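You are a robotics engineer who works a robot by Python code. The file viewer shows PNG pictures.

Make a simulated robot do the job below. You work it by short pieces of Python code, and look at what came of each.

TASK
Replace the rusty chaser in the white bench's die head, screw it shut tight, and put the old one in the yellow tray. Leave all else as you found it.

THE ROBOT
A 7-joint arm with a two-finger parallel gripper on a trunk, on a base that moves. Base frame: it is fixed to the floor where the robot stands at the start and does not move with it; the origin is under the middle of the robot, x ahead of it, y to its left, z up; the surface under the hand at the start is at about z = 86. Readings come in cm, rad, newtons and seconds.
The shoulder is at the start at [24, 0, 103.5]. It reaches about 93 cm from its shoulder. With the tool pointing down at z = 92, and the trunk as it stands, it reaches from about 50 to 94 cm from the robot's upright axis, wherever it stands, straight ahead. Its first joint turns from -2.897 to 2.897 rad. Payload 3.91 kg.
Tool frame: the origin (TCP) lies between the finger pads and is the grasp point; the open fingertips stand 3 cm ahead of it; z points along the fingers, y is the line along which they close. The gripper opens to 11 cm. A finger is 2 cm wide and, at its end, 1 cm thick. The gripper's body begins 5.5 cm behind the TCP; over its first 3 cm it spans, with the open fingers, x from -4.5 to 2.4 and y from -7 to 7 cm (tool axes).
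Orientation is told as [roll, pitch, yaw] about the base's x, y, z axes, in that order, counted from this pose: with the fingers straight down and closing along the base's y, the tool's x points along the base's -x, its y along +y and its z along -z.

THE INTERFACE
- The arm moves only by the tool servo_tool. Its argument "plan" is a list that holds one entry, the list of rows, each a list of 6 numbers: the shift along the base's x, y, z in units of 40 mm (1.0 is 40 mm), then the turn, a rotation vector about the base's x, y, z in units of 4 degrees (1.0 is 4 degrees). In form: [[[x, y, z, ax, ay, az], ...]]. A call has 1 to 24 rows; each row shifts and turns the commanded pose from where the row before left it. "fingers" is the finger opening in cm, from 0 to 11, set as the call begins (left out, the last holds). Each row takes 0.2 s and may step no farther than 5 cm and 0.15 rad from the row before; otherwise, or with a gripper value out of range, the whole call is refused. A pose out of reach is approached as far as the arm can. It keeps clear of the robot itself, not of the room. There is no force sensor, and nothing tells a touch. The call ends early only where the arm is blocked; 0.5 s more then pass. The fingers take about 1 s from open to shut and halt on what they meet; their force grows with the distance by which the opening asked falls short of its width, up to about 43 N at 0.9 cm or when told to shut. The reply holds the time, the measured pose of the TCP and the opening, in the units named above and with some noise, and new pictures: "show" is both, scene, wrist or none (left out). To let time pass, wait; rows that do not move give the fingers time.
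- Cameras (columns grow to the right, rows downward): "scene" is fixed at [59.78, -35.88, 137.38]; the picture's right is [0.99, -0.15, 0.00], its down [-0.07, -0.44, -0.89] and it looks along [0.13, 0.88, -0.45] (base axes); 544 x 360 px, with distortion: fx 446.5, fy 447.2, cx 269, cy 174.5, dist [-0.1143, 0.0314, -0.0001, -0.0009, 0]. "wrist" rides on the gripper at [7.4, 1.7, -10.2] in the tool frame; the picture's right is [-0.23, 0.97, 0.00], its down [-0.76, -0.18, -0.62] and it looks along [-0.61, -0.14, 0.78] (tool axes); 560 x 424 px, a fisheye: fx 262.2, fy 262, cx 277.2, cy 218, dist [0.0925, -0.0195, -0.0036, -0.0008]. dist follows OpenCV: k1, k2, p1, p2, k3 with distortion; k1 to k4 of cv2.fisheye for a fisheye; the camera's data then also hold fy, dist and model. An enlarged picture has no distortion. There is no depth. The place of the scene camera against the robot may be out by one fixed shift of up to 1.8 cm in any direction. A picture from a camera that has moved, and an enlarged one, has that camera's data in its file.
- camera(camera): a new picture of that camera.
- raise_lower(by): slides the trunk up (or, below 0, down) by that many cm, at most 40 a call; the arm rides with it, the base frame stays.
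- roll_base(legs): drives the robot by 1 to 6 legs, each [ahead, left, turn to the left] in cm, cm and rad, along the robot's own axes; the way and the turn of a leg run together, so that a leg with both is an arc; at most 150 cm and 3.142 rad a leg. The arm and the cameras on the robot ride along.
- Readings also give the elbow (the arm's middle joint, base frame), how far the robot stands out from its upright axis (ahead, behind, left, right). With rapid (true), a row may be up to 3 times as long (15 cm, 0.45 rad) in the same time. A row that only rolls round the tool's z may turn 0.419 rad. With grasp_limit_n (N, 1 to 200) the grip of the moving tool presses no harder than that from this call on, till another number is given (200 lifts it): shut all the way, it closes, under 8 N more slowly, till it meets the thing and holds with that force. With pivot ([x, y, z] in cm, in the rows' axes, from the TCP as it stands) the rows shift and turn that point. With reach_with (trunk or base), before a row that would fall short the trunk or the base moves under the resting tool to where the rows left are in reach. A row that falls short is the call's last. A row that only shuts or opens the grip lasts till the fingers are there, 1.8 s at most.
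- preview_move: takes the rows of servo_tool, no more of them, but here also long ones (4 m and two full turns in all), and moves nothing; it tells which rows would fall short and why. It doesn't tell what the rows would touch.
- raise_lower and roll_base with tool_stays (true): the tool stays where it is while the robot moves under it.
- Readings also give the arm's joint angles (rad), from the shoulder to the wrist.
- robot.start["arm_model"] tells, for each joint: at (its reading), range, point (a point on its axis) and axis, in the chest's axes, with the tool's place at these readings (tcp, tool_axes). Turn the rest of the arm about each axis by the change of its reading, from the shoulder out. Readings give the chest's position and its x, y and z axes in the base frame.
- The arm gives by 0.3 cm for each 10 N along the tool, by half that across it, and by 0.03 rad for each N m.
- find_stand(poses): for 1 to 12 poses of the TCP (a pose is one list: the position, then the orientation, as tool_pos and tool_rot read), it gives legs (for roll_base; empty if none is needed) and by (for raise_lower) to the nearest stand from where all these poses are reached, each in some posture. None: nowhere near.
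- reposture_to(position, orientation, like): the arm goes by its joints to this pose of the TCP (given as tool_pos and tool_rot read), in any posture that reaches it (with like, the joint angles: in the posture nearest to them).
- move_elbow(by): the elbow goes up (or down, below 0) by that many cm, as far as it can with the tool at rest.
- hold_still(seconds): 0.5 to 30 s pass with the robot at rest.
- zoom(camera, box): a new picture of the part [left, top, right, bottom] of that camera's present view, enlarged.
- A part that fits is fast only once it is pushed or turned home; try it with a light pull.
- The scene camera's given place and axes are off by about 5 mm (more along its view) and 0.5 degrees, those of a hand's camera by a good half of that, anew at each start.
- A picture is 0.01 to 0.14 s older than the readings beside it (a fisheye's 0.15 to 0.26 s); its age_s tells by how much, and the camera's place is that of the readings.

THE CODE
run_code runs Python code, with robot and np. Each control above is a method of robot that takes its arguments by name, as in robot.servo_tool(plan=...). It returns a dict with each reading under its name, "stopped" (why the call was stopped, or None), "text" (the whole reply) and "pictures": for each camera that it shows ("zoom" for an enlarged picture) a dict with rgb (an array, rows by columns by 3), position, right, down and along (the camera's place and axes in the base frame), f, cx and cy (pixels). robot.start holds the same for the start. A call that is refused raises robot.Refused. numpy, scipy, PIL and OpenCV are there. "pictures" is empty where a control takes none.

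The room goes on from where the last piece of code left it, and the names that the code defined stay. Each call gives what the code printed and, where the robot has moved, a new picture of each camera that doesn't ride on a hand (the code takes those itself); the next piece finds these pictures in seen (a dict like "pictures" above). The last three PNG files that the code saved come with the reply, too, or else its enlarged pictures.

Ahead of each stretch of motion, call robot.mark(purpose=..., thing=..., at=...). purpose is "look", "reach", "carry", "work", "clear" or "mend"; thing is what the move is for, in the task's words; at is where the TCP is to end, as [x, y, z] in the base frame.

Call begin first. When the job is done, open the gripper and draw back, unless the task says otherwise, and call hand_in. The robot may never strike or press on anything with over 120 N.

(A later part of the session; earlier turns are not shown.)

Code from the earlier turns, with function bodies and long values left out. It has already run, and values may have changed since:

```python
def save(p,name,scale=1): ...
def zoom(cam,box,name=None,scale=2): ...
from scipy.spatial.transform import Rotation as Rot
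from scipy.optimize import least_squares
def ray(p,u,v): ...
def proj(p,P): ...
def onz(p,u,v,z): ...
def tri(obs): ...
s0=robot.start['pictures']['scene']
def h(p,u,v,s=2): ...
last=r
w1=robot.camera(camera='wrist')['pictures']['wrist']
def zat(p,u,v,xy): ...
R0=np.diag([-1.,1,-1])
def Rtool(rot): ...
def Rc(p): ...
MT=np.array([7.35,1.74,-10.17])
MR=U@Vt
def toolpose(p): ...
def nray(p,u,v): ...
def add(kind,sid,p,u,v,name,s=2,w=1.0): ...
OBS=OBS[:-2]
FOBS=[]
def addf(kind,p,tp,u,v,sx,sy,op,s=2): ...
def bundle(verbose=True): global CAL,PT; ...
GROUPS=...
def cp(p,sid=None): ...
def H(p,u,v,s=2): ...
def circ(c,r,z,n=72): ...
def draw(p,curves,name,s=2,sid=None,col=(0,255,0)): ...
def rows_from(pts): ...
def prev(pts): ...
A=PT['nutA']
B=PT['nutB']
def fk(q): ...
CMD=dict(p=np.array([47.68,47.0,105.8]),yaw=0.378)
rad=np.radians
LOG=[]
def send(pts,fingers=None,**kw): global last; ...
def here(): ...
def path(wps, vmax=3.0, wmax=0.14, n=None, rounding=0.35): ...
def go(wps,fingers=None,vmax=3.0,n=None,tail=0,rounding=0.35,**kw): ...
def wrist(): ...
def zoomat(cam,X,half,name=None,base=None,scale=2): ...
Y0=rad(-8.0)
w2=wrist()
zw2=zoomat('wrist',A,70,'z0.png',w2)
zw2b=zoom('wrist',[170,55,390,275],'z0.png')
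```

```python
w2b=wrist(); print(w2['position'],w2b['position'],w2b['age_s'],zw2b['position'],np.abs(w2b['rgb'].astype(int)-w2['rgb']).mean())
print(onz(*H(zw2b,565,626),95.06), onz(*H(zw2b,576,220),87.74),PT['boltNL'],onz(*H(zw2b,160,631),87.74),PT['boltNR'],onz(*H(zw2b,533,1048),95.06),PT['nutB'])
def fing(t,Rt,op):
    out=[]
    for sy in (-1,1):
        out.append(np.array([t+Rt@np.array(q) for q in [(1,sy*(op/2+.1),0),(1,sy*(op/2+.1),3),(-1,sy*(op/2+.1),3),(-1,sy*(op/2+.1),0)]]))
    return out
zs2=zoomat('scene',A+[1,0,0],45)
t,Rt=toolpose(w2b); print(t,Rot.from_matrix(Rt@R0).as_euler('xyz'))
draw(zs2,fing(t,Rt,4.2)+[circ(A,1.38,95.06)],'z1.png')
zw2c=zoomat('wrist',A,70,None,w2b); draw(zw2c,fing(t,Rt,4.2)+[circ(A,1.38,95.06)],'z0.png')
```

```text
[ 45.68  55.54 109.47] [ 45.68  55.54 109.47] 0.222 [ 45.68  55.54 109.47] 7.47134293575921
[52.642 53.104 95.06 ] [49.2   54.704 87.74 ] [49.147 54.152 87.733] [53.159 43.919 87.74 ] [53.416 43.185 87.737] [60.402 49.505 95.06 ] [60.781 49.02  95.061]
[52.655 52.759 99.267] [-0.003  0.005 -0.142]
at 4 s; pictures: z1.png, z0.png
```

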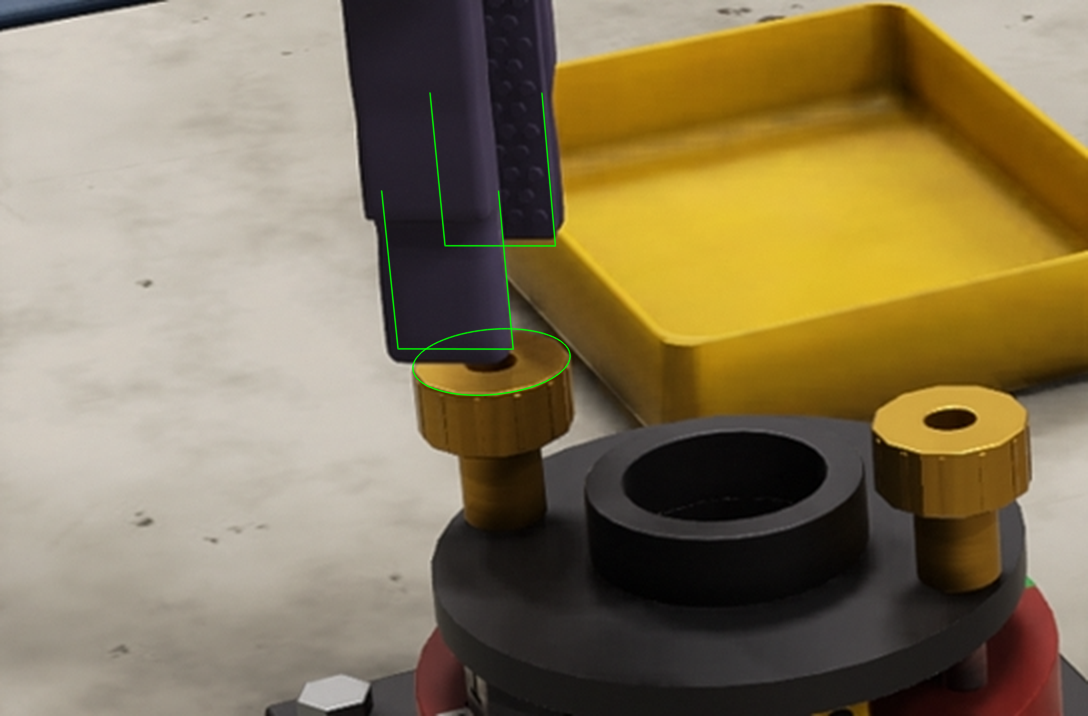

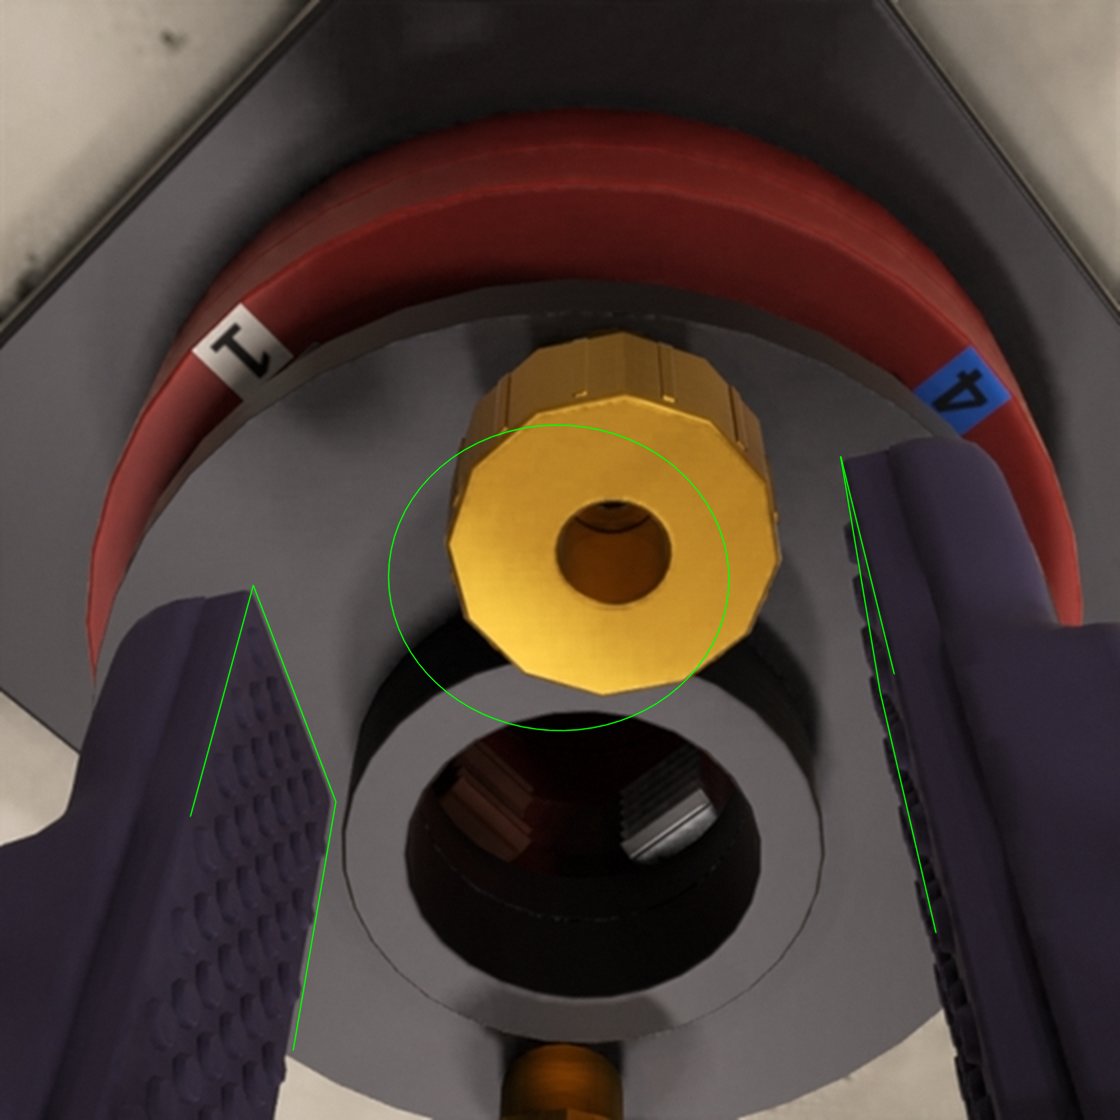

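```python
OBS=[o for o in OBS if not(o[0]=='w' and o[1]==2)]
def settle():
    global last
    r=robot.hold_still(seconds=0.5); last=r
    print('rest: pos',r['tool_pos'],'err',np.array(r['tool_pos'])-CMD['p'],'rot',r['tool_rot'],'w',r['gripper_width']); return wrist()
w2=settle(); t,Rt=toolpose(w2); print(t,Rot.from_matrix(Rt@R0).as_euler('xyz'))
zw2=zoomat('wrist',A,70,'z0.png',w2); zw2b=zoom('wrist',[170,55,390,275],'z1.png')
for n in ('nutA','hub','lab1'): print(n,(proj(cp(zw2),PT[n])[0]+.5)*2-.5)
for n in ('boltNL','boltNR','nutB','plNL','plNR'): print(n,(proj(cp(zw2b),PT[n])[0]+.5)*2-.5)
```

```text
rest: pos [52.65, 52.57, 99.37] err [-0.119 -0.002 -0.13 ] rot [-0.002, 0.003, -0.142] w 4.25
[52.638 52.737 99.271] [-0.002  0.004 -0.141]
nutA [560.967 585.99 ]
hub [544.546 886.039]
lab1 [196.845 383.205]
boltNL [545.432 230.271]
boltNR [137.535 652.278]
nutB [ 516.965 1067.261]
plNL [552.51  127.131]
plNR [ 78.514 635.86 ]
at 5 s; pictures: scene, z0.png, z1.png
```

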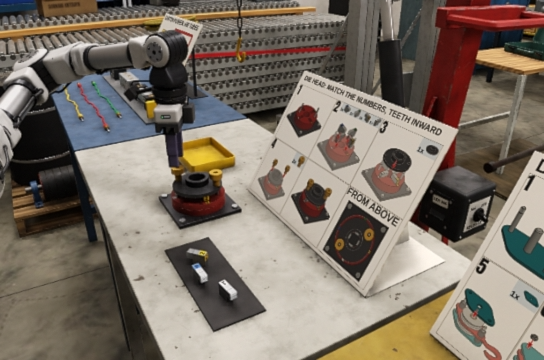

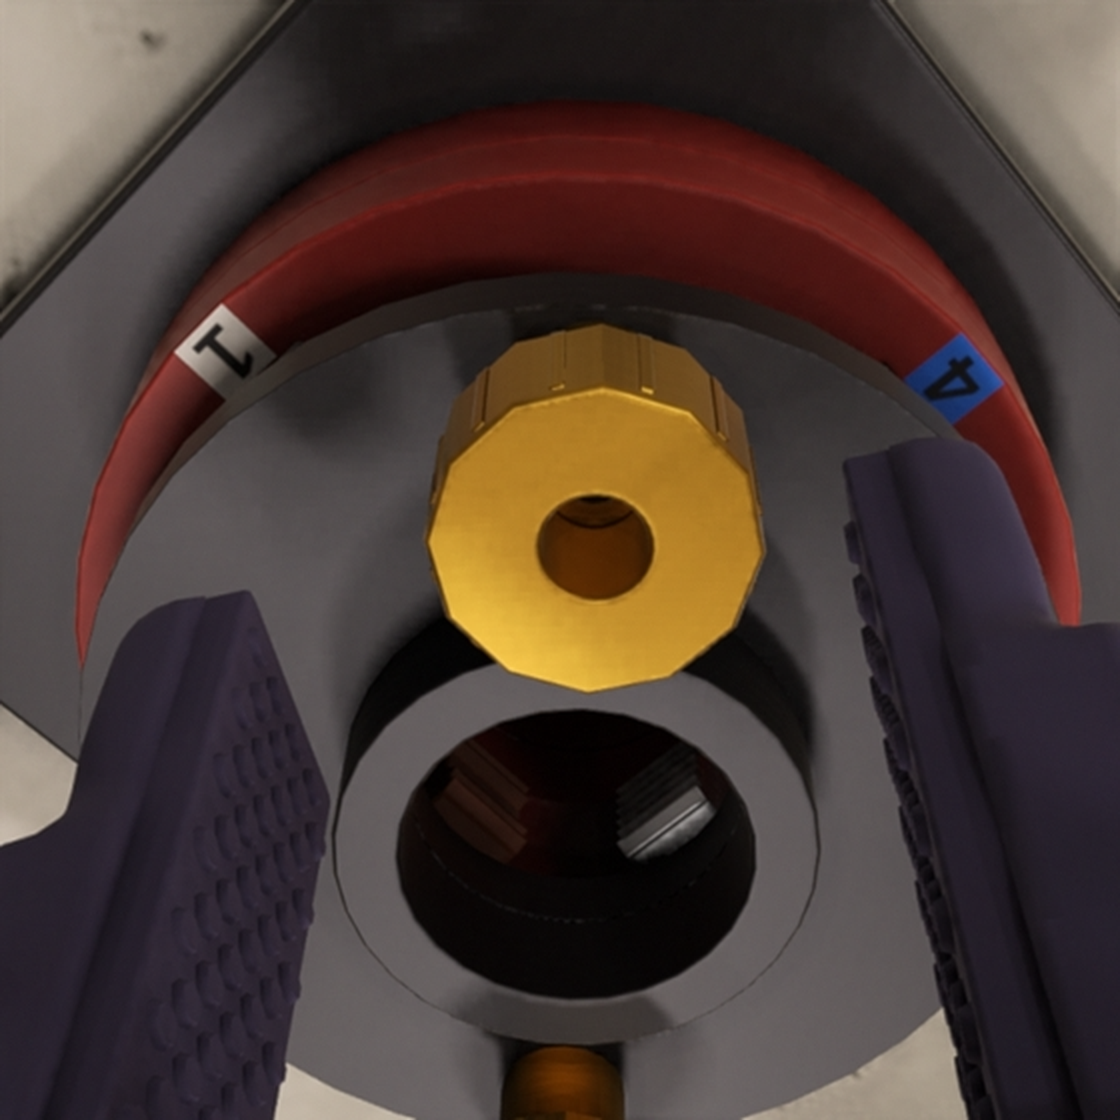

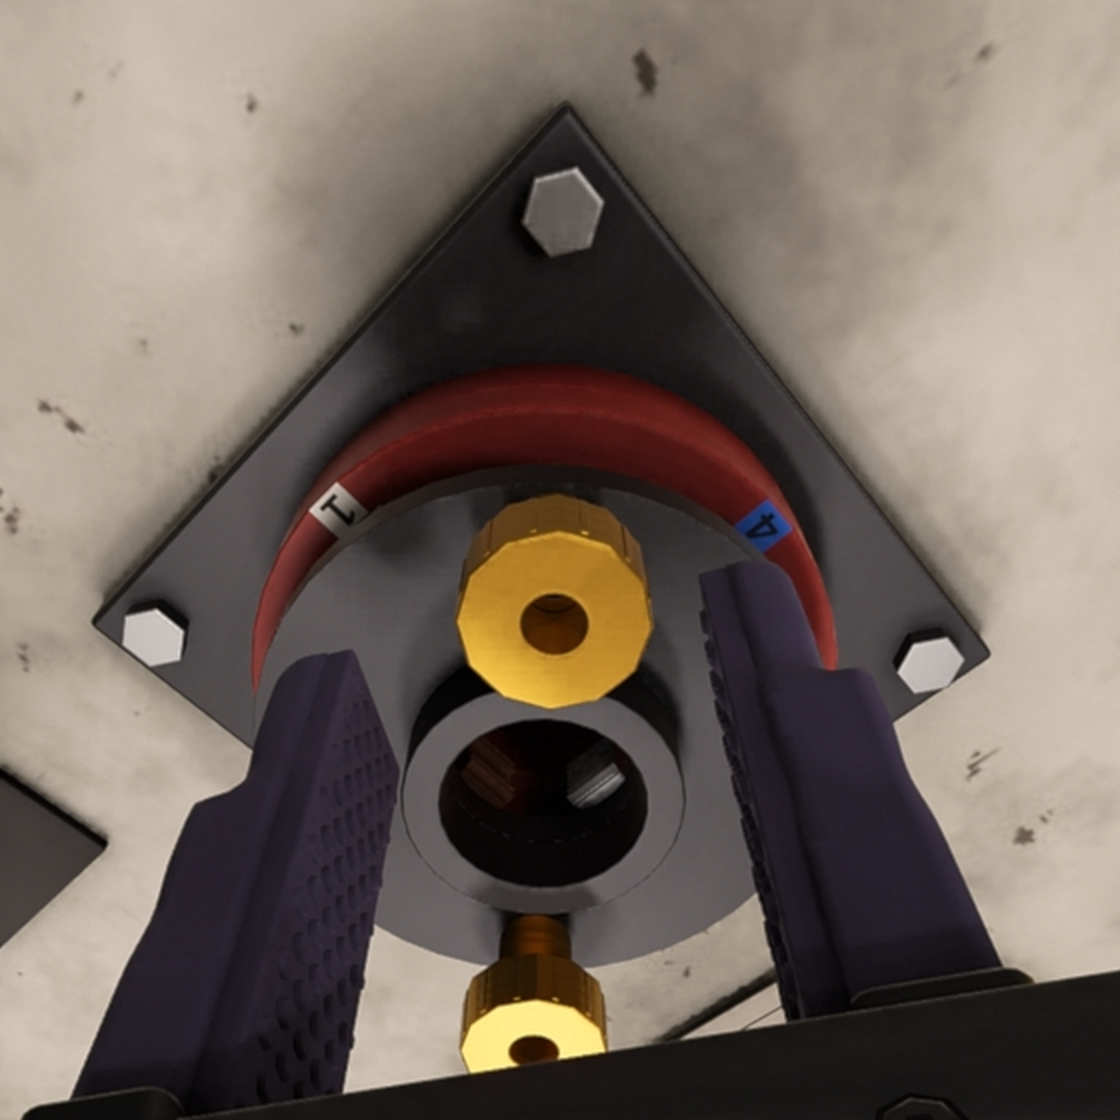

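```python
add('w',2,zw2,596,547,'nutA'); add('w',2,zw2,576,852,'hub'); add('w',2,zw2,225,353,'lab1')
for n,uv in dict(boltNL=(563,211),boltNR=(153,636),boltFL=(929,665),nutB=(534,1050),plNR=(93,622),plNL=(567,107),m4=(106,845)).items(): add('w',2,zw2b,*uv,n)
PSIG={1:(0.3,0.005)}
import inspect
def bundle(verbose=True):
    global CAL,PT
    names=sorted({o[4] for o in OBS if sum(1 for q in OBS if q[4]==o[4])>1}); ob=[o for o in OBS if o[4] in names]
    sids=sorted({o[1] for o in ob if o[0]=='w'})
    X0=[]
    for n in names:
        A_=np.zeros((3,3)); b=np.zeros(3)
        for k,s,p,c,nm,w in ob:
            if nm==n:
                d=Rc(p)@c; M=np.eye(3)-np.outer(d,d); A_+=M; b+=M@p['position']
        X0.append(np.linalg.solve(A_,b))
    RCs=np.array([Rc(o[2]) for o in ob]); POS=np.array([o[2]['position'] for o in ob]); CC=np.array([o[3] for o in ob]); NI=np.array([names.index(o[4]) for o in ob])
    isw=np.array([o[0]=='w' for o in ob]); SI=np.array([sids.index(o[1]) if o[0]=='w' else 0 for o in ob]); WW=np.array([o[5] for o in ob])/np.where(isw,0.001,0.0005)
    psig=np.array([[PSIG.get(s,(0.08,0.002))[0]]*3+[PSIG.get(s,(0.08,0.002))[1]]*3 for s in sids])
    FP=[(k,Rc(p),p['position'],toolpose(tp),c,sx,sy,op) for k,p,tp,c,sx,sy,op in FOBS]
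    def unpack(x): return x[:6],x[6:12],x[12:16],x[16:16+6*len(sids)].reshape(-1,6),x[16+6*len(sids):].reshape(-1,3)
    def res(x,det=False):
        cs,cw,g,ps,X=unpack(x)
        Rs=Rot.from_rotvec(cs[3:]).as_matrix(); Rw=Rot.from_rotvec(cw[3:]).as_matrix(); Rp=Rot.from_rotvec(ps[:,3:]).as_matrix()
        v=np.einsum('nji,nj->ni',RCs,X[NI]-POS)
        vs_=(v-cs[:3])@Rs; vw=(np.einsum('nji,nj->ni',Rp[SI],v-ps[SI,:3])-cw[:3])@Rw
        v=np.where(isw[:,None],vw,vs_); E=(v/np.linalg.norm(v,axis=1)[:,None]-CC)*WW[:,None]; out=list(E.ravel())
        D=[(o[0],o[1],o[4],round(float(np.linalg.norm(e)),1)) for o,e in zip(ob,E)] if det else []
        for k,R_,pos,(t,Rt),c,sx,sy,op in FP:
            q=np.array([sx*(1+g[0]),sy*(op/2+g[1]),3+g[2]])
            if k=='w': v=Rw.T@(MR.T@(q-MT)-cw[:3]); sg=0.002
            else: v=Rs.T@(R_.T@(t+Rt@q-pos)-cs[:3]); sg=0.0015
            e=(v/np.linalg.norm(v)-c)/sg; out+=list(e); D.append((k,'f',(sx,sy,op),round(float(np.linalg.norm(e)),1)))
        for i,n in enumerate(names):
            if n.startswith('T_'): out.append((X[i,2]-86-g[3])/0.02)
        for grp in GROUPS:
            ii=[names.index(n) for n in grp if n in names]
            if len(ii)>1: zz=X[ii,2]; out+=list((zz-zz.mean())/0.02)
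        out+=list(cs[:3]/1.0)+list(cs[3:]/0.009)+list(cw[:3]/0.25)+list(cw[3:]/0.005)+list(g/np.array([.05,.08,.08,.5]))
        out+=list((ps/psig).ravel())
        return D if det else np.array(out)
    x0=np.concatenate([np.zeros(16+6*len(sids)),np.ravel(X0)])
    s=least_squares(res,x0,x_scale='jac')
    cs,cw,g,ps,X=unpack(s.x); CAL=dict(cs=cs,cw=cw,g=g,ps=dict(zip(sids,ps))); PT=dict(zip(names,X))
    if verbose:
        print('cost',s.cost,'scene',cs,'\nwrist',cw,'in tool',MR@cw[:3],'\ng',g)
        for sd_,e in zip(sids,ps): print(sd_,np.round(e[:3],2),np.round(e[3:]*1000,1))
        print([d for d in res(s.x,True) if d[3]>2.0])
        C=np.linalg.inv(s.jac.T@s.jac); sd=np.sqrt(np.diag(C))
        for i,n in enumerate(names):
            if verbose is True or n in verbose: print(n,X[i],sd[16+6*len(sids)+3*i:][:3])
bundle(['nutA','nutB','hub','lab1','T_s1','c2a','c2b','boltNL'])
def intool(p,sid,X):
    q=dict(p); e=CAL['ps'][sid]; R=Rc(p); q['position']=p['position']+R@e[:3]; q['right'],q['down'],q['along']=(R@Rot.from_rotvec(e[3:]).as_matrix()).T
    t,Rt=toolpose(q); return t,Rot.from_matrix(Rt@R0).as_euler('xyz'),np.array(X)-t
print(intool(w2,2,PT['nutA'])); print(intool(w1,1,PT['nutA']))
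```

```text
cost 21.595053977221923 scene [-0.299  0.931  1.495  0.001 -0.002 -0.001] 
wrist [ 0.074 -0.034  0.14   0.006 -0.005  0.002] in tool [-0.076  0.058  0.13 ] 
g [-0.029  0.124 -0.024 -0.041]
0 [-0.01  0.01 -0.01] [-0.  -0.   0.2]
1 [ 0.33 -0.06  0.09] [ 3.9 -0.1 -3.4]
2 [ 0.01  0.05 -0.01] [-0.2 -0.4 -0. ]
[]
T_s1 [63.856 27.615 85.96 ] [0.091 0.079 0.123]
boltNL [49.082 54.495 87.462] [0.073 0.088 0.125]
c2a [57.72  28.76  88.951] [0.079 0.075 0.119]
c2b [58.235 29.767 88.935] [0.079 0.076 0.119]
hub [56.702 51.154 93.087] [0.077 0.081 0.119]
lab1 [51.735 49.163 89.592] [0.071 0.079 0.124]
nutA [52.716 52.914 94.849] [0.07  0.081 0.115]
nutB [60.799 49.367 94.848] [0.082 0.08  0.115]
(array([52.672, 52.732, 99.306]), array([-0.002,  0.004, -0.141]), array([ 0.043,  0.182, -4.458]))
(array([ 47.647,  47.348, 105.721]), array([-0.001,  0.004,  0.38 ]), array([  5.069,   5.567, -10.872]))
at 5 s; pictures: none, as the robot has not moved
```

```python
GA=CMD['p']+np.array([0.04,0.18,-2.8]); print(GA)
robot.mark(purpose='reach',thing='near thumb nut',at=[float(v) for v in GA])
go([(*GA,Y0)],n=4)
send([here()]*3,fingers=0)
w3=wrist(); zw3=zoomat('wrist',PT['nutA'],60,'z0.png',w3); zs3=zoomat('scene',PT['nutA']+[1,0,-1.5],45,'z1.png')
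print(toolpose(w3)[0])
```

```text
[52.809 52.752 96.7  ]
t 6.2 pos [52.82, 52.63, 96.52] err [ 0.011 -0.122 -0.18 ] rot [-0.002, 0.003, -0.142] yawerr -0.002 w 4.25 q [-1.178, 1.754, 1.286, 2.135, 1.258, 1.709, 2.658] stopped None
t 7.8 pos [52.76, 52.77, 96.56] err [-0.049  0.018 -0.14 ] rot [0.002, 0.0, -0.142] yawerr -0.002 w 2.65 q [-1.183, 1.752, 1.283, 2.14, 1.26, 1.707, 2.658] stopped None
[52.692 52.835 96.472]
at 8 s; pictures: scene, z0.png, z1.png
```

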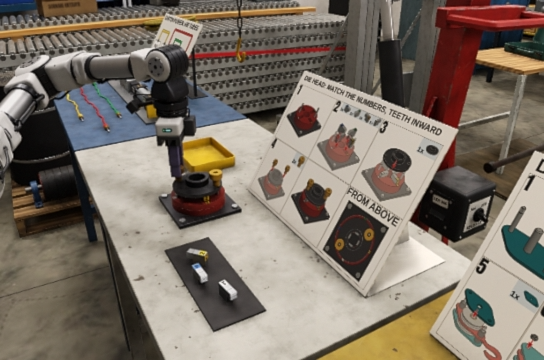

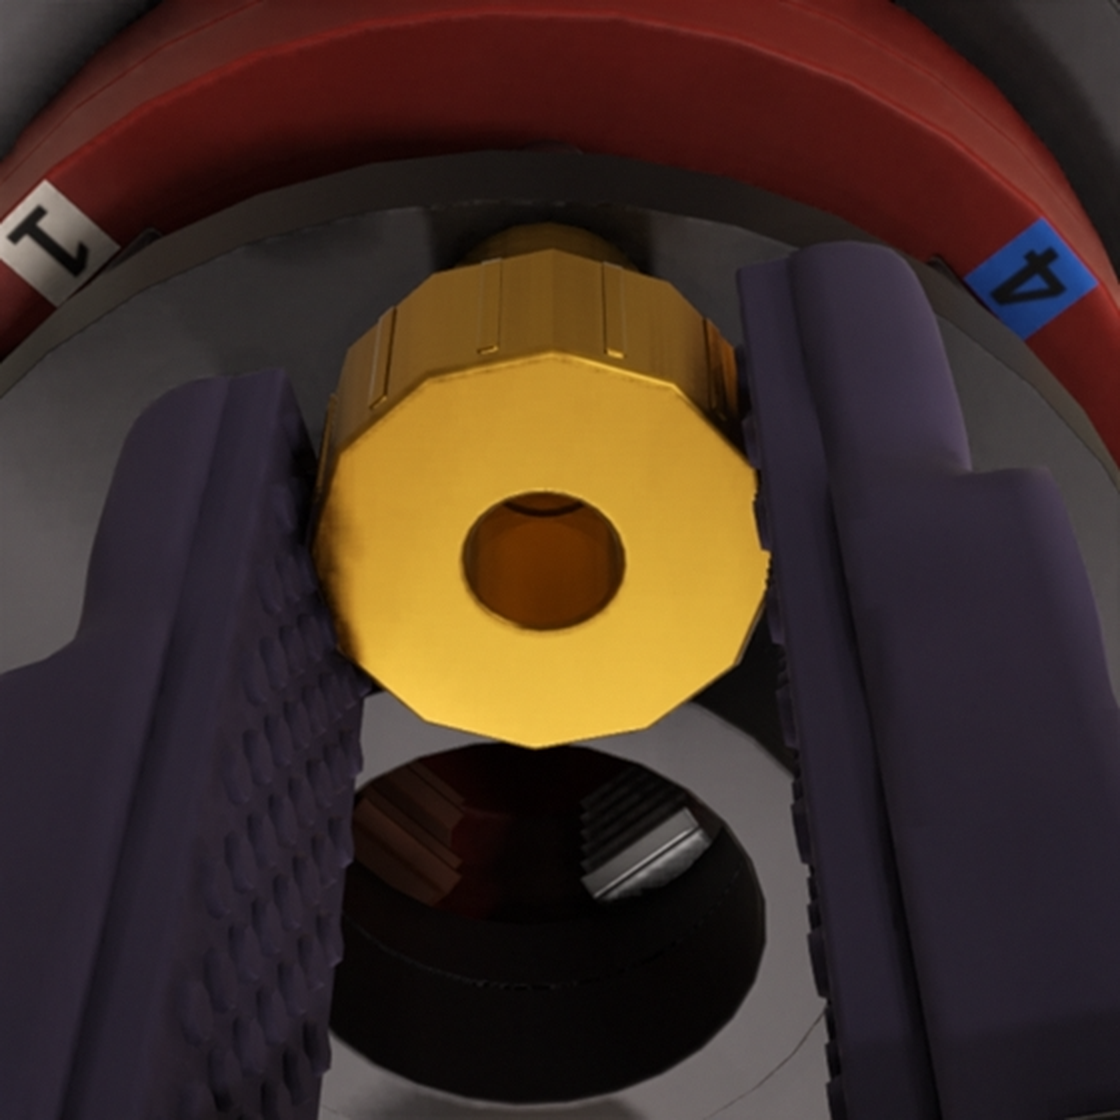

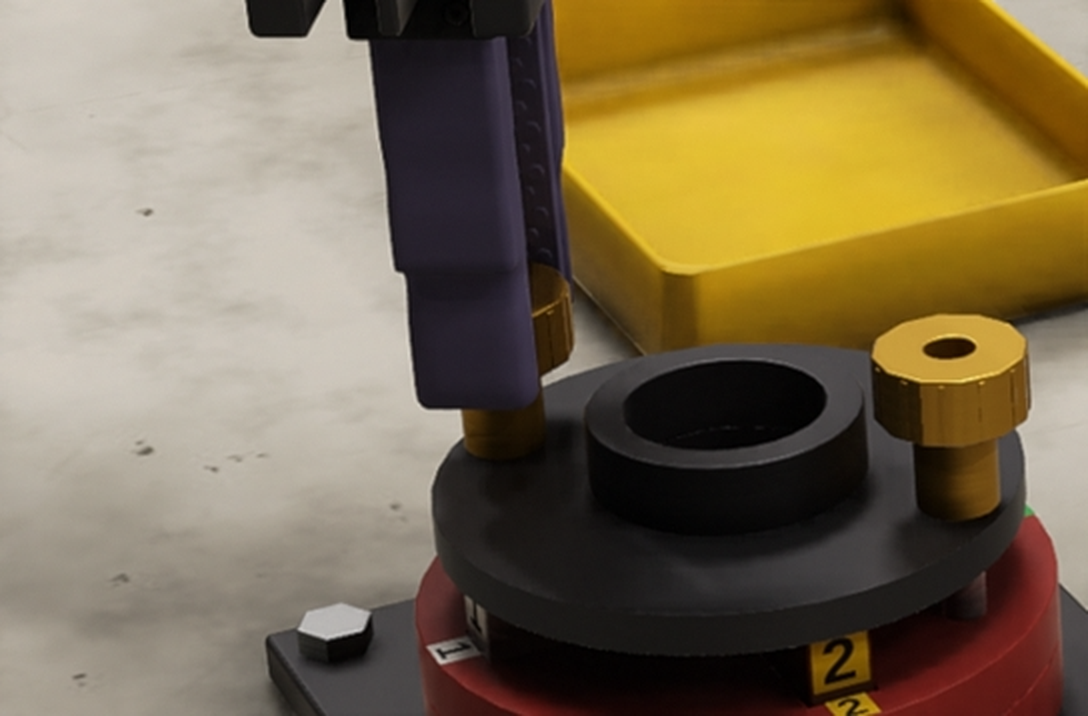

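```python
def tray_(p,u,v,s=2):
    # ray in tool frame
    c=nray(*h(p,u,v,s)); cw=CAL['cw']; return MT+MR@cw[:3], MR@Rot.from_rotvec(cw[3:]).as_matrix()@c
def ton(p,u,v,ax,val,s=2):
    o,d=tray_(p,u,v,s); return o+d*(val-o[ax])/d[ax]
print(ton(zw3,544,561,2,1.65),ton(zw3,544,561,0,0))
add('w',3,zw3,544,561,'nutA'); add('w',3,zw3,53,242,'lab1')
def rollpts(dang,dz=0.0,first=(4,8,14,20),lastv=(14,6),vmax=23.5):
    sg=np.sign(dang); T=abs(dang); first=list(first); lastv=list(lastv)
    rem=T-sum(first)-sum(lastv); assert rem>=0
    n=int(np.ceil(rem/vmax)); st=first+[rem/n]*n+lastv if n else first+lastv
    c=np.cumsum(st); p=here()
    return [np.array([p[0],p[1],p[2]+dz*x/T,p[3]+sg*rad(x)]) for x in c]
robot.mark(purpose='work',thing='near thumb nut (unscrew)',at=[float(v) for v in CMD['p']+[0,0,0.2]])
try:
    send(rollpts(330,0.2))
except robot.Refused as e:
    print('refused',e)
w4=wrist(); zw4=zoom('wrist',[222,120,342,240],'z0.png'); zs4=zoomat('scene',PT['nutA']+[1,0,-1.5],45,'z1.png')
```

```text
[0.048 0.015 1.65 ] [0.    0.003 1.728]
t 12.4 pos [52.73, 52.83, 96.71] err [-0.079  0.078 -0.19 ] rot [0.0, -0.002, -0.659] yawerr 0.004 w 2.65 q [-1.243, 2.0, 1.401, 2.138, 1.121, 1.475, -3.012] stopped None
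at 12 s; pictures: scene, z0.png, z1.png
```

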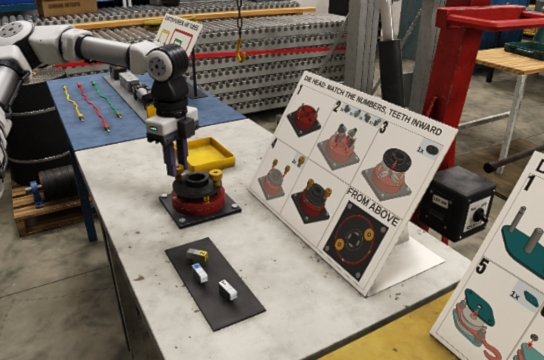

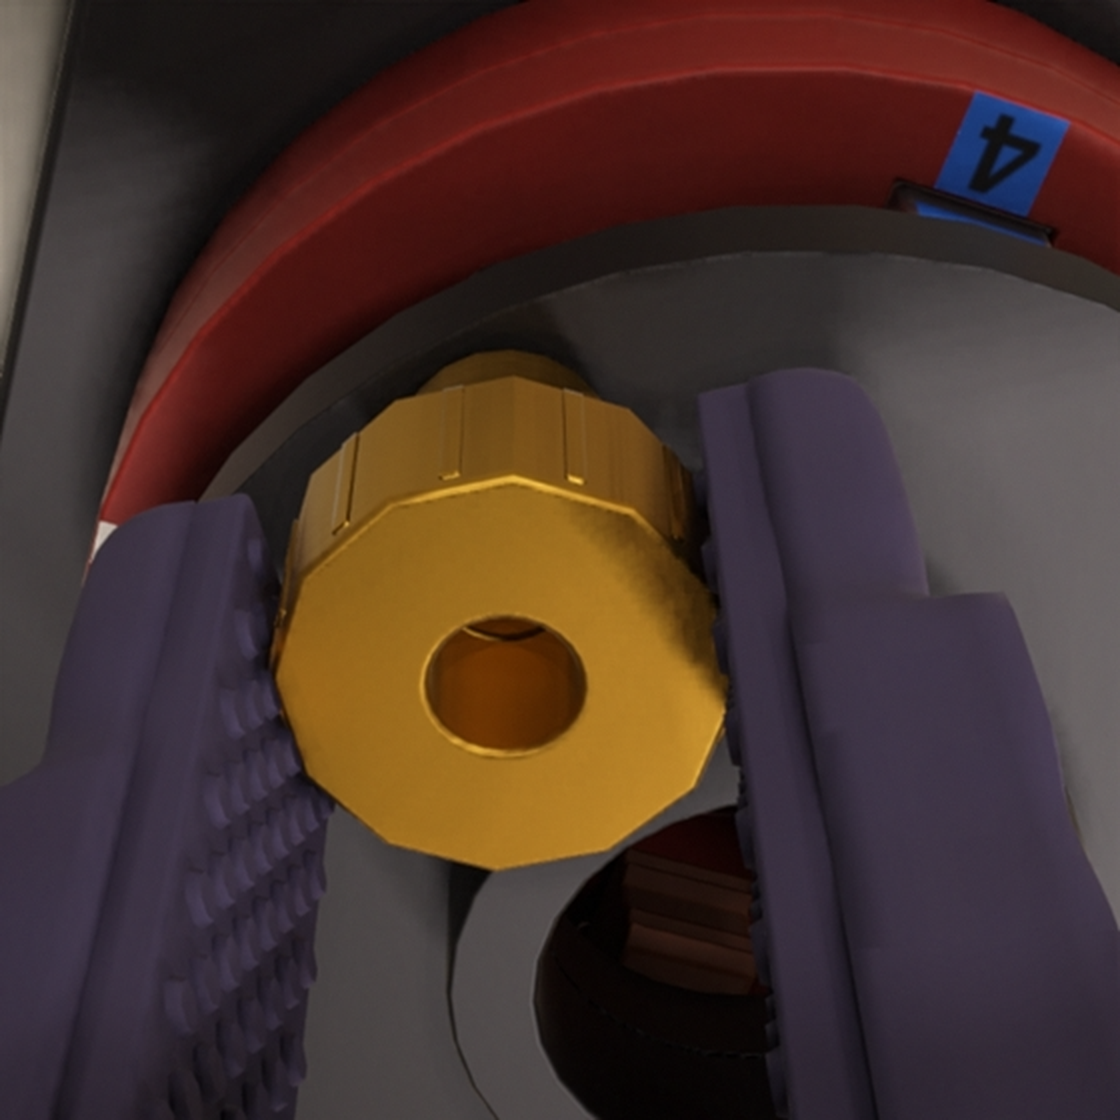

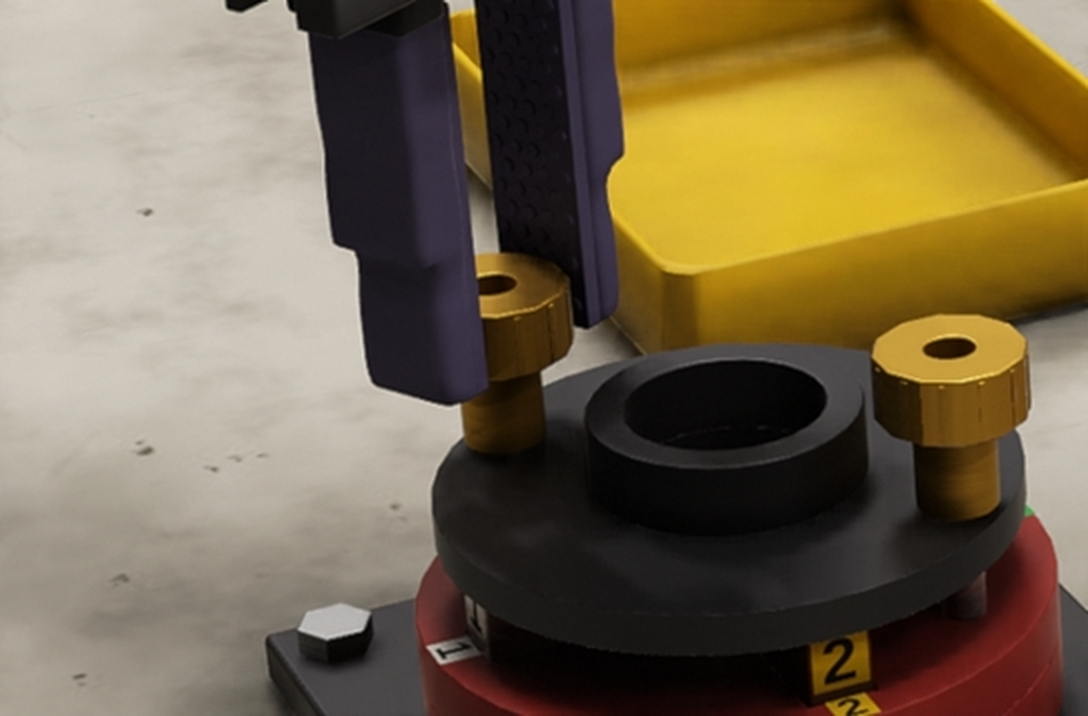

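```python
def edge_rows(z,u0,u1,v0,v1):
    im=z['rgb'].astype(float); y=im[v0:v1,u0:u1]; br=(y[...,0]-y[...,2]).mean(1); return br
def lowedge(z,u0=246,u1=256,v0=212,v1=240):
    br=edge_rows(z,u0,u1,v0,v1); hi=br[:6].mean(); lo=br[-5:].mean(); m=(hi+lo)/2
    i=np.where(br>m)[0].max(); return v0+i+(br[i]-m)/(br[i]-br[i+1])
a,b=lowedge(zs3),lowedge(zs4); 
pa=proj(cp(zs3),[PT['nutA'],PT['nutA']+[0,0,-1]]); ppc=pa[1,1]-pa[0,1]
print(a,b,ppc,(a-b)/ppc)
print(ton(zw4,505,685,2,1.65),ton(zw4,505,685,0,0))
print(zat(*H(zs4,493,284),PT['nutA']),PT['nutA'])
```

```text
228.14145299145298 223.40714285714284 24.947358996047285 0.18977199690998353
[0.048 0.014 1.65 ] [0.    0.002 1.728]
[52.766 52.918 94.948] [52.716 52.914 94.849]
at 12 s; pictures: none, as the robot has not moved
```

```python
p=here(); send([p+[0,0,0.15,0],p+[0,0,0.3,0]])
zs5=zoomat('scene',PT['nutA']+[1,0,-1.5],45,'z1.png'); zw5=zoom('wrist',[222,120,342,240])
print((a-lowedge(zs5,v0=205))/ppc)
```

```text
t 13.0 pos [52.73, 52.83, 96.71] err [-0.079  0.078 -0.49 ] rot [-0.003, -0.002, -0.661] yawerr 0.002 w 2.65 q [-1.244, 2.0, 1.4, 2.138, 1.119, 1.475, -3.012] stopped None
0.1672734953420352
at 13 s; pictures: scene, z1.png
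```

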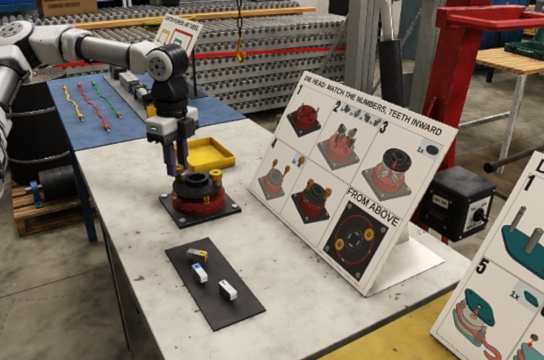

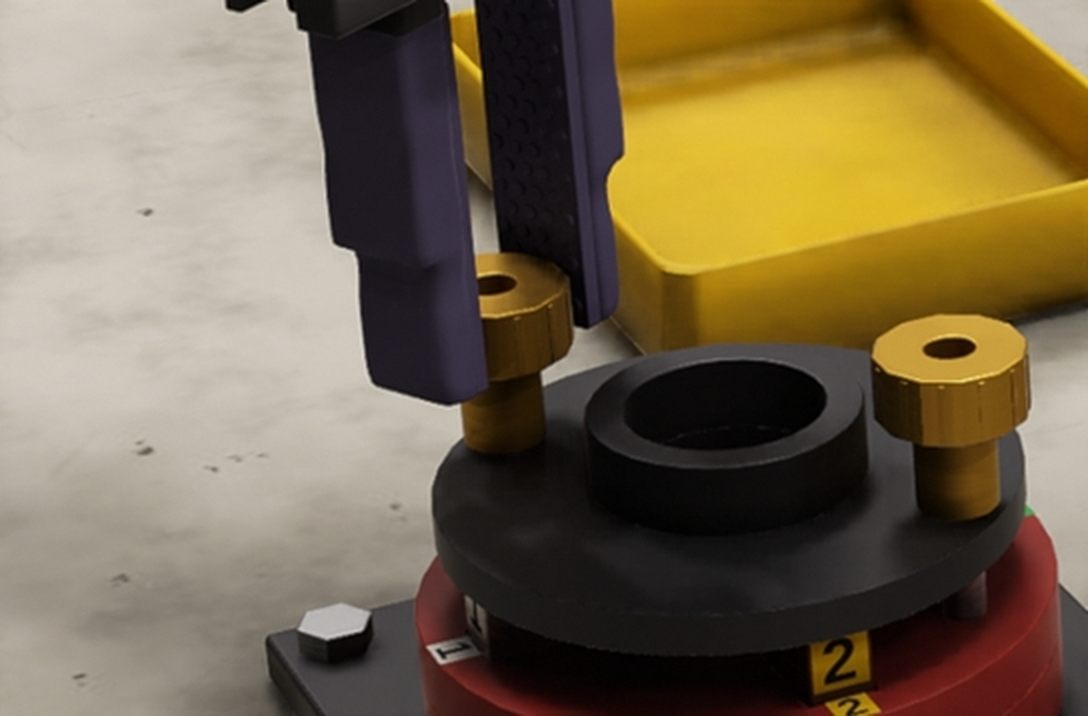

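```python
def rollto(yaw_deg,target,lead=1,first=(8,16),lastv=(14,6)):
    p=here(); d=yaw_deg-np.degrees(p[3]); pts=rollpts(d,0,first=first,lastv=lastv); out=[]
    for q in pts:
        f=(q[3]-p[3])/rad(d); out.append(np.array([*(p[:3]+f*(np.array(target)-p[:3])),q[3]]))
    return [p]*lead+out
GA=GA+[-0.03,0.07,0]
robot.mark(purpose='work',thing='near thumb nut (unscrew)',at=[float(v) for v in GA+[0,0,0.5]])
send(rollto(-8,GA+[0,0,0.15]),fingers=3.9)
send(rollto(310,GA+[0,0,0.55],first=(6,14,20)),fingers=0)
zs6=zoomat('scene',PT['nutA']+[1,0,-1.5],45,'z1.png'); zw6=zoom('wrist',[222,120,342,240],'z0.png')
print((a-lowedge(zs6,v0=195))/ppc)
```

```text
t 18.1 pos [52.77, 52.81, 96.77] err [-0.009 -0.012 -0.08 ] rot [0.003, -0.003, -0.141] yawerr -0.001 w 3.97 q [-1.175, 1.735, 1.265, 2.136, 1.267, 1.731, 2.651] stopped None
t 22.4 pos [52.75, 52.8, 96.78] err [-0.029 -0.022 -0.47 ] rot [0.0, -0.003, -0.867] yawerr 0.006 w 2.62 q [-1.227, 1.923, 1.358, 2.135, 1.161, 1.55, -2.838] stopped None
0.2203164713120514
at 22 s; pictures: scene, z1.png, z0.png
```

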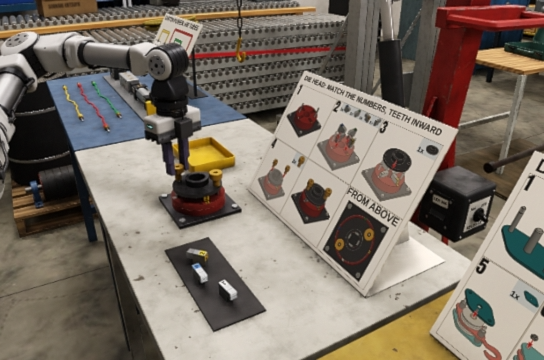

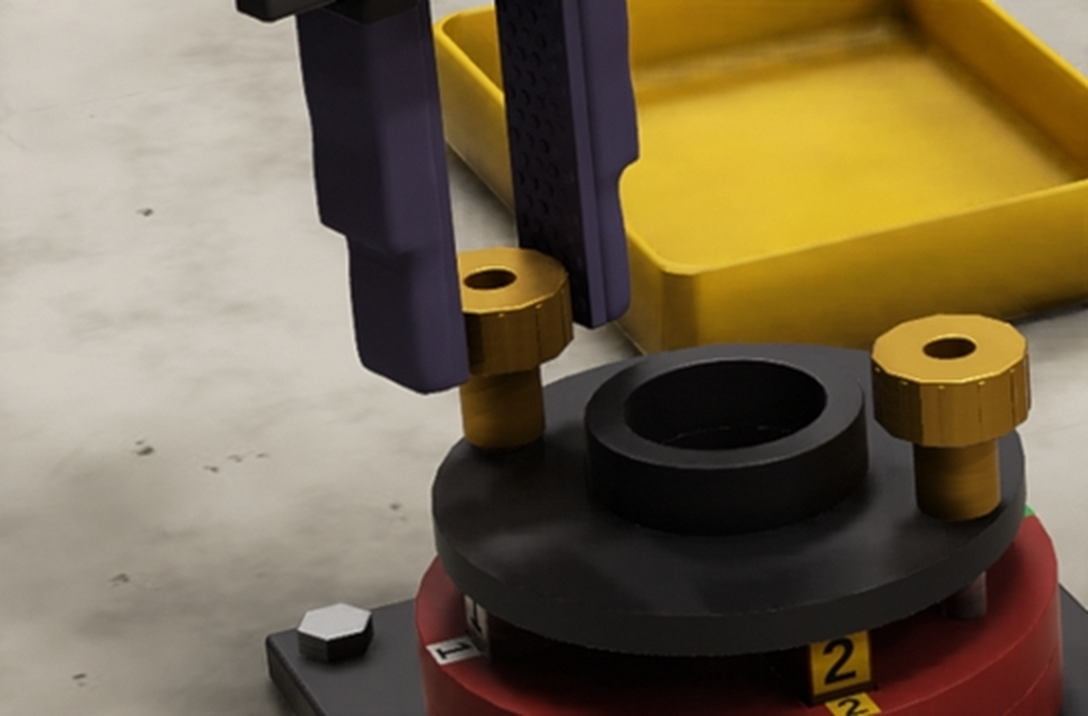

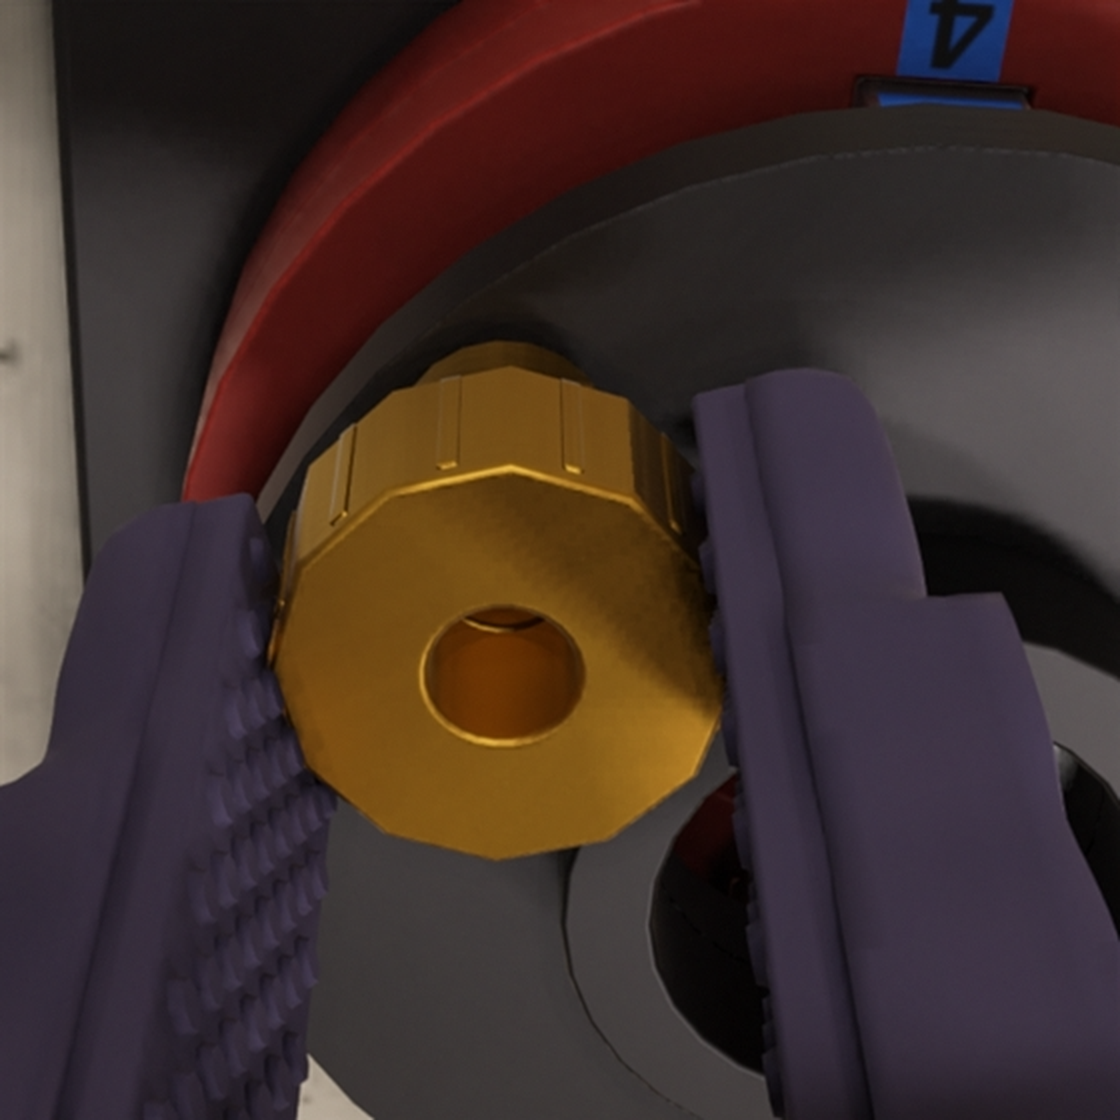

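```python
robot.mark(purpose='work',thing='near thumb nut (unscrew)',at=[float(v) for v in GA+[0,0,0.6]])
send(rollto(-20,GA+[0,0,0.18]),fingers=3.9)
send(rollto(310,GA+[0,0,0.62],first=(6,14,20)),fingers=0)
zs6=zoomat('scene',PT['nutA']+[1,0,-1.5],45,'z1.png'); zw6=zoom('wrist',[222,120,342,240],'z0.png')
print((a-lowedge(zs6,v0=195))/ppc)
```

```text
t 26.6 pos [52.71, 52.78, 96.97] err [-0.069 -0.042  0.09 ] rot [-0.001, -0.002, -0.354] yawerr -0.005 w 3.9 q [-1.171, 1.726, 1.255, 2.129, 1.267, 1.747, 2.864] stopped None
t 31.1 pos [52.79, 52.81, 97.06] err [ 0.011 -0.012 -0.26 ] rot [-0.005, -0.002, -0.869] yawerr 0.004 w 2.62 q [-1.232, 1.96, 1.375, 2.131, 1.138, 1.52, -2.82] stopped None
0.32130785846464605
at 31 s; pictures: scene, z1.png, z0.png
```

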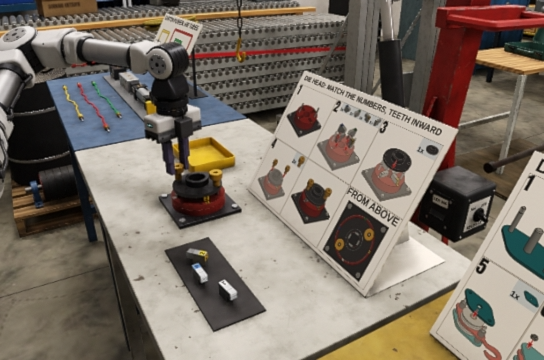

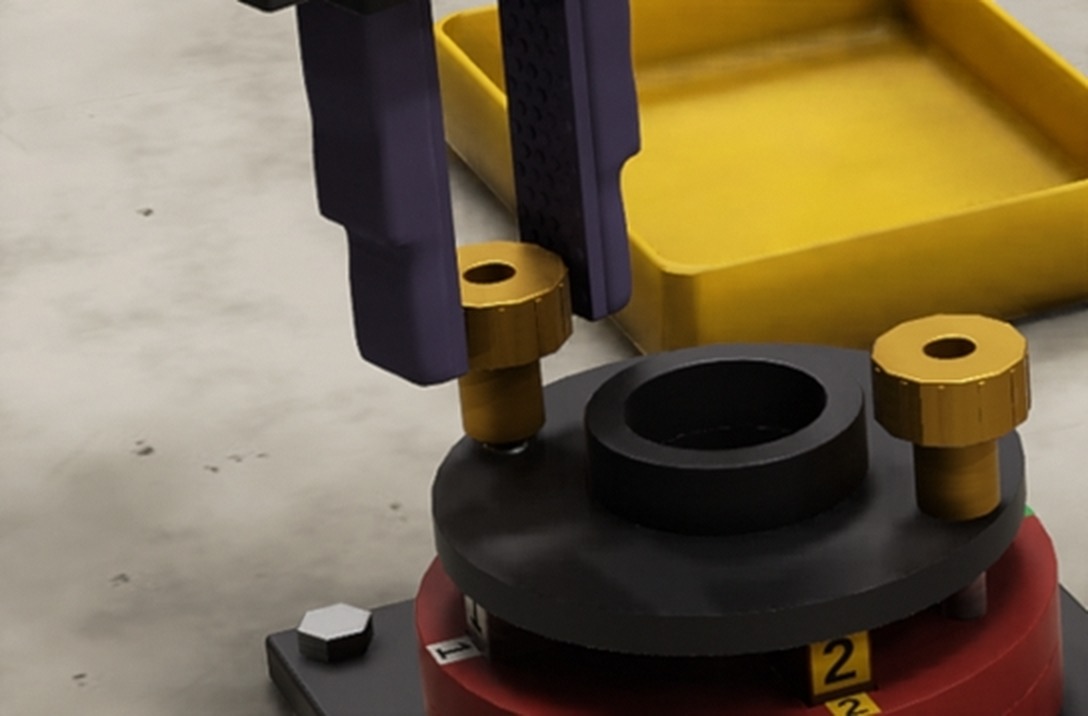

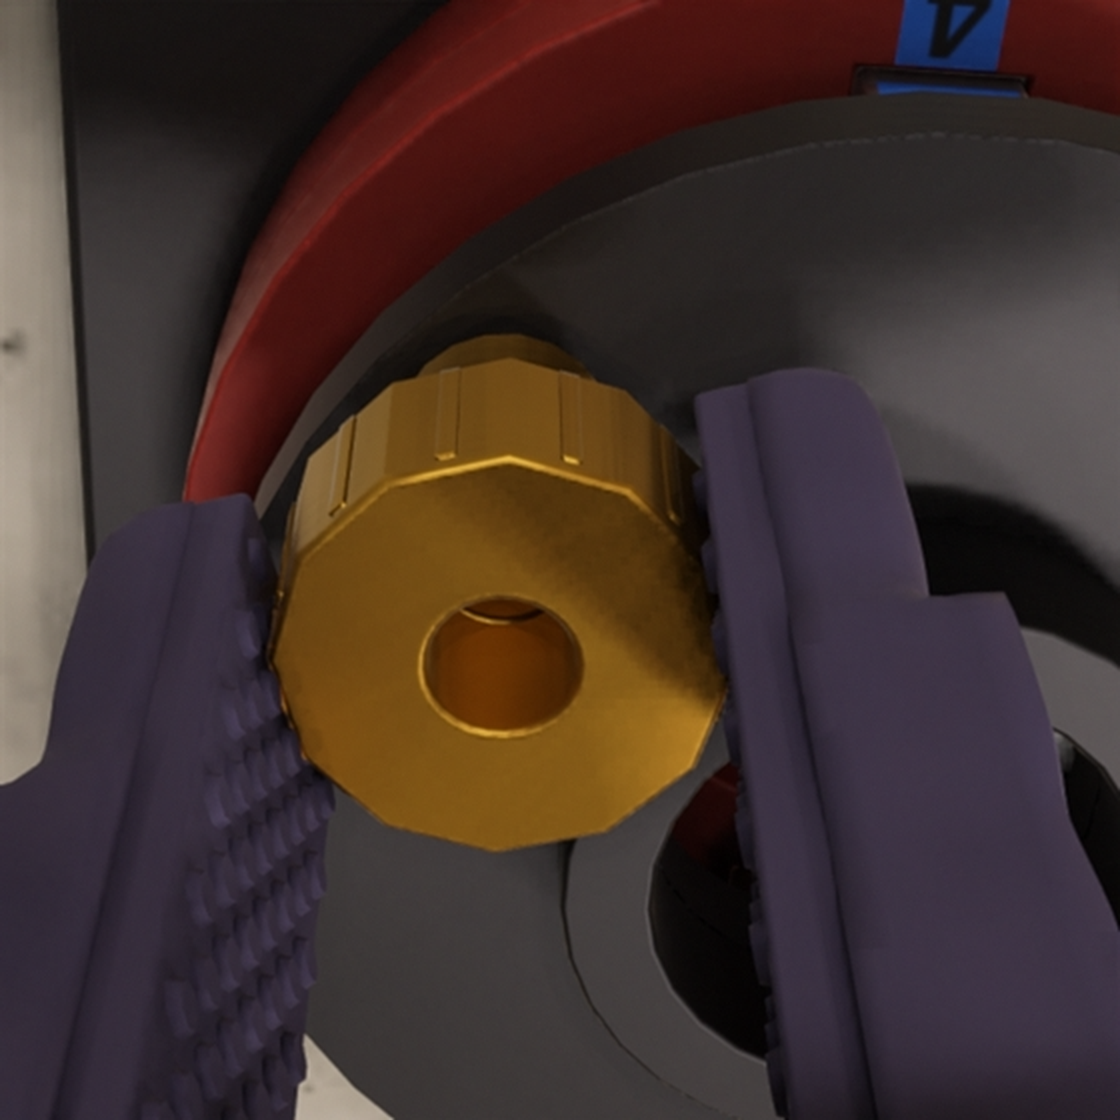

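```python
robot.mark(purpose='work',thing='near thumb nut (unscrew)',at=[float(v) for v in GA+[0,0,0.7]])
send(rollto(-20,GA+[0,0,0.26]),fingers=3.9)
send(rollto(310,GA+[0,0,0.72],first=(6,14,20)),fingers=0)
zs6=zoomat('scene',PT['nutA']+[1,0,-1.5],45,'z1.png'); zw6=zoom('wrist',[222,120,342,240],'z0.png')
print((a-lowedge(zs6,v0=195))/ppc)
```

```text
t 35.5 pos [52.84, 52.77, 97.23] err [ 0.061 -0.052  0.27 ] rot [0.005, 0.001, -0.353] yawerr -0.004 w 3.96 q [-1.157, 1.691, 1.241, 2.135, 1.29, 1.78, 2.847] stopped None
t 39.9 pos [52.69, 52.77, 97.13] err [-0.089 -0.052 -0.29 ] rot [-0.003, -0.007, -0.874] yawerr -0.001 w 2.66 q [-1.237, 1.963, 1.374, 2.133, 1.133, 1.513, -2.81] stopped None
0.4221311343424203
at 40 s; pictures: scene, z1.png, z0.png
```

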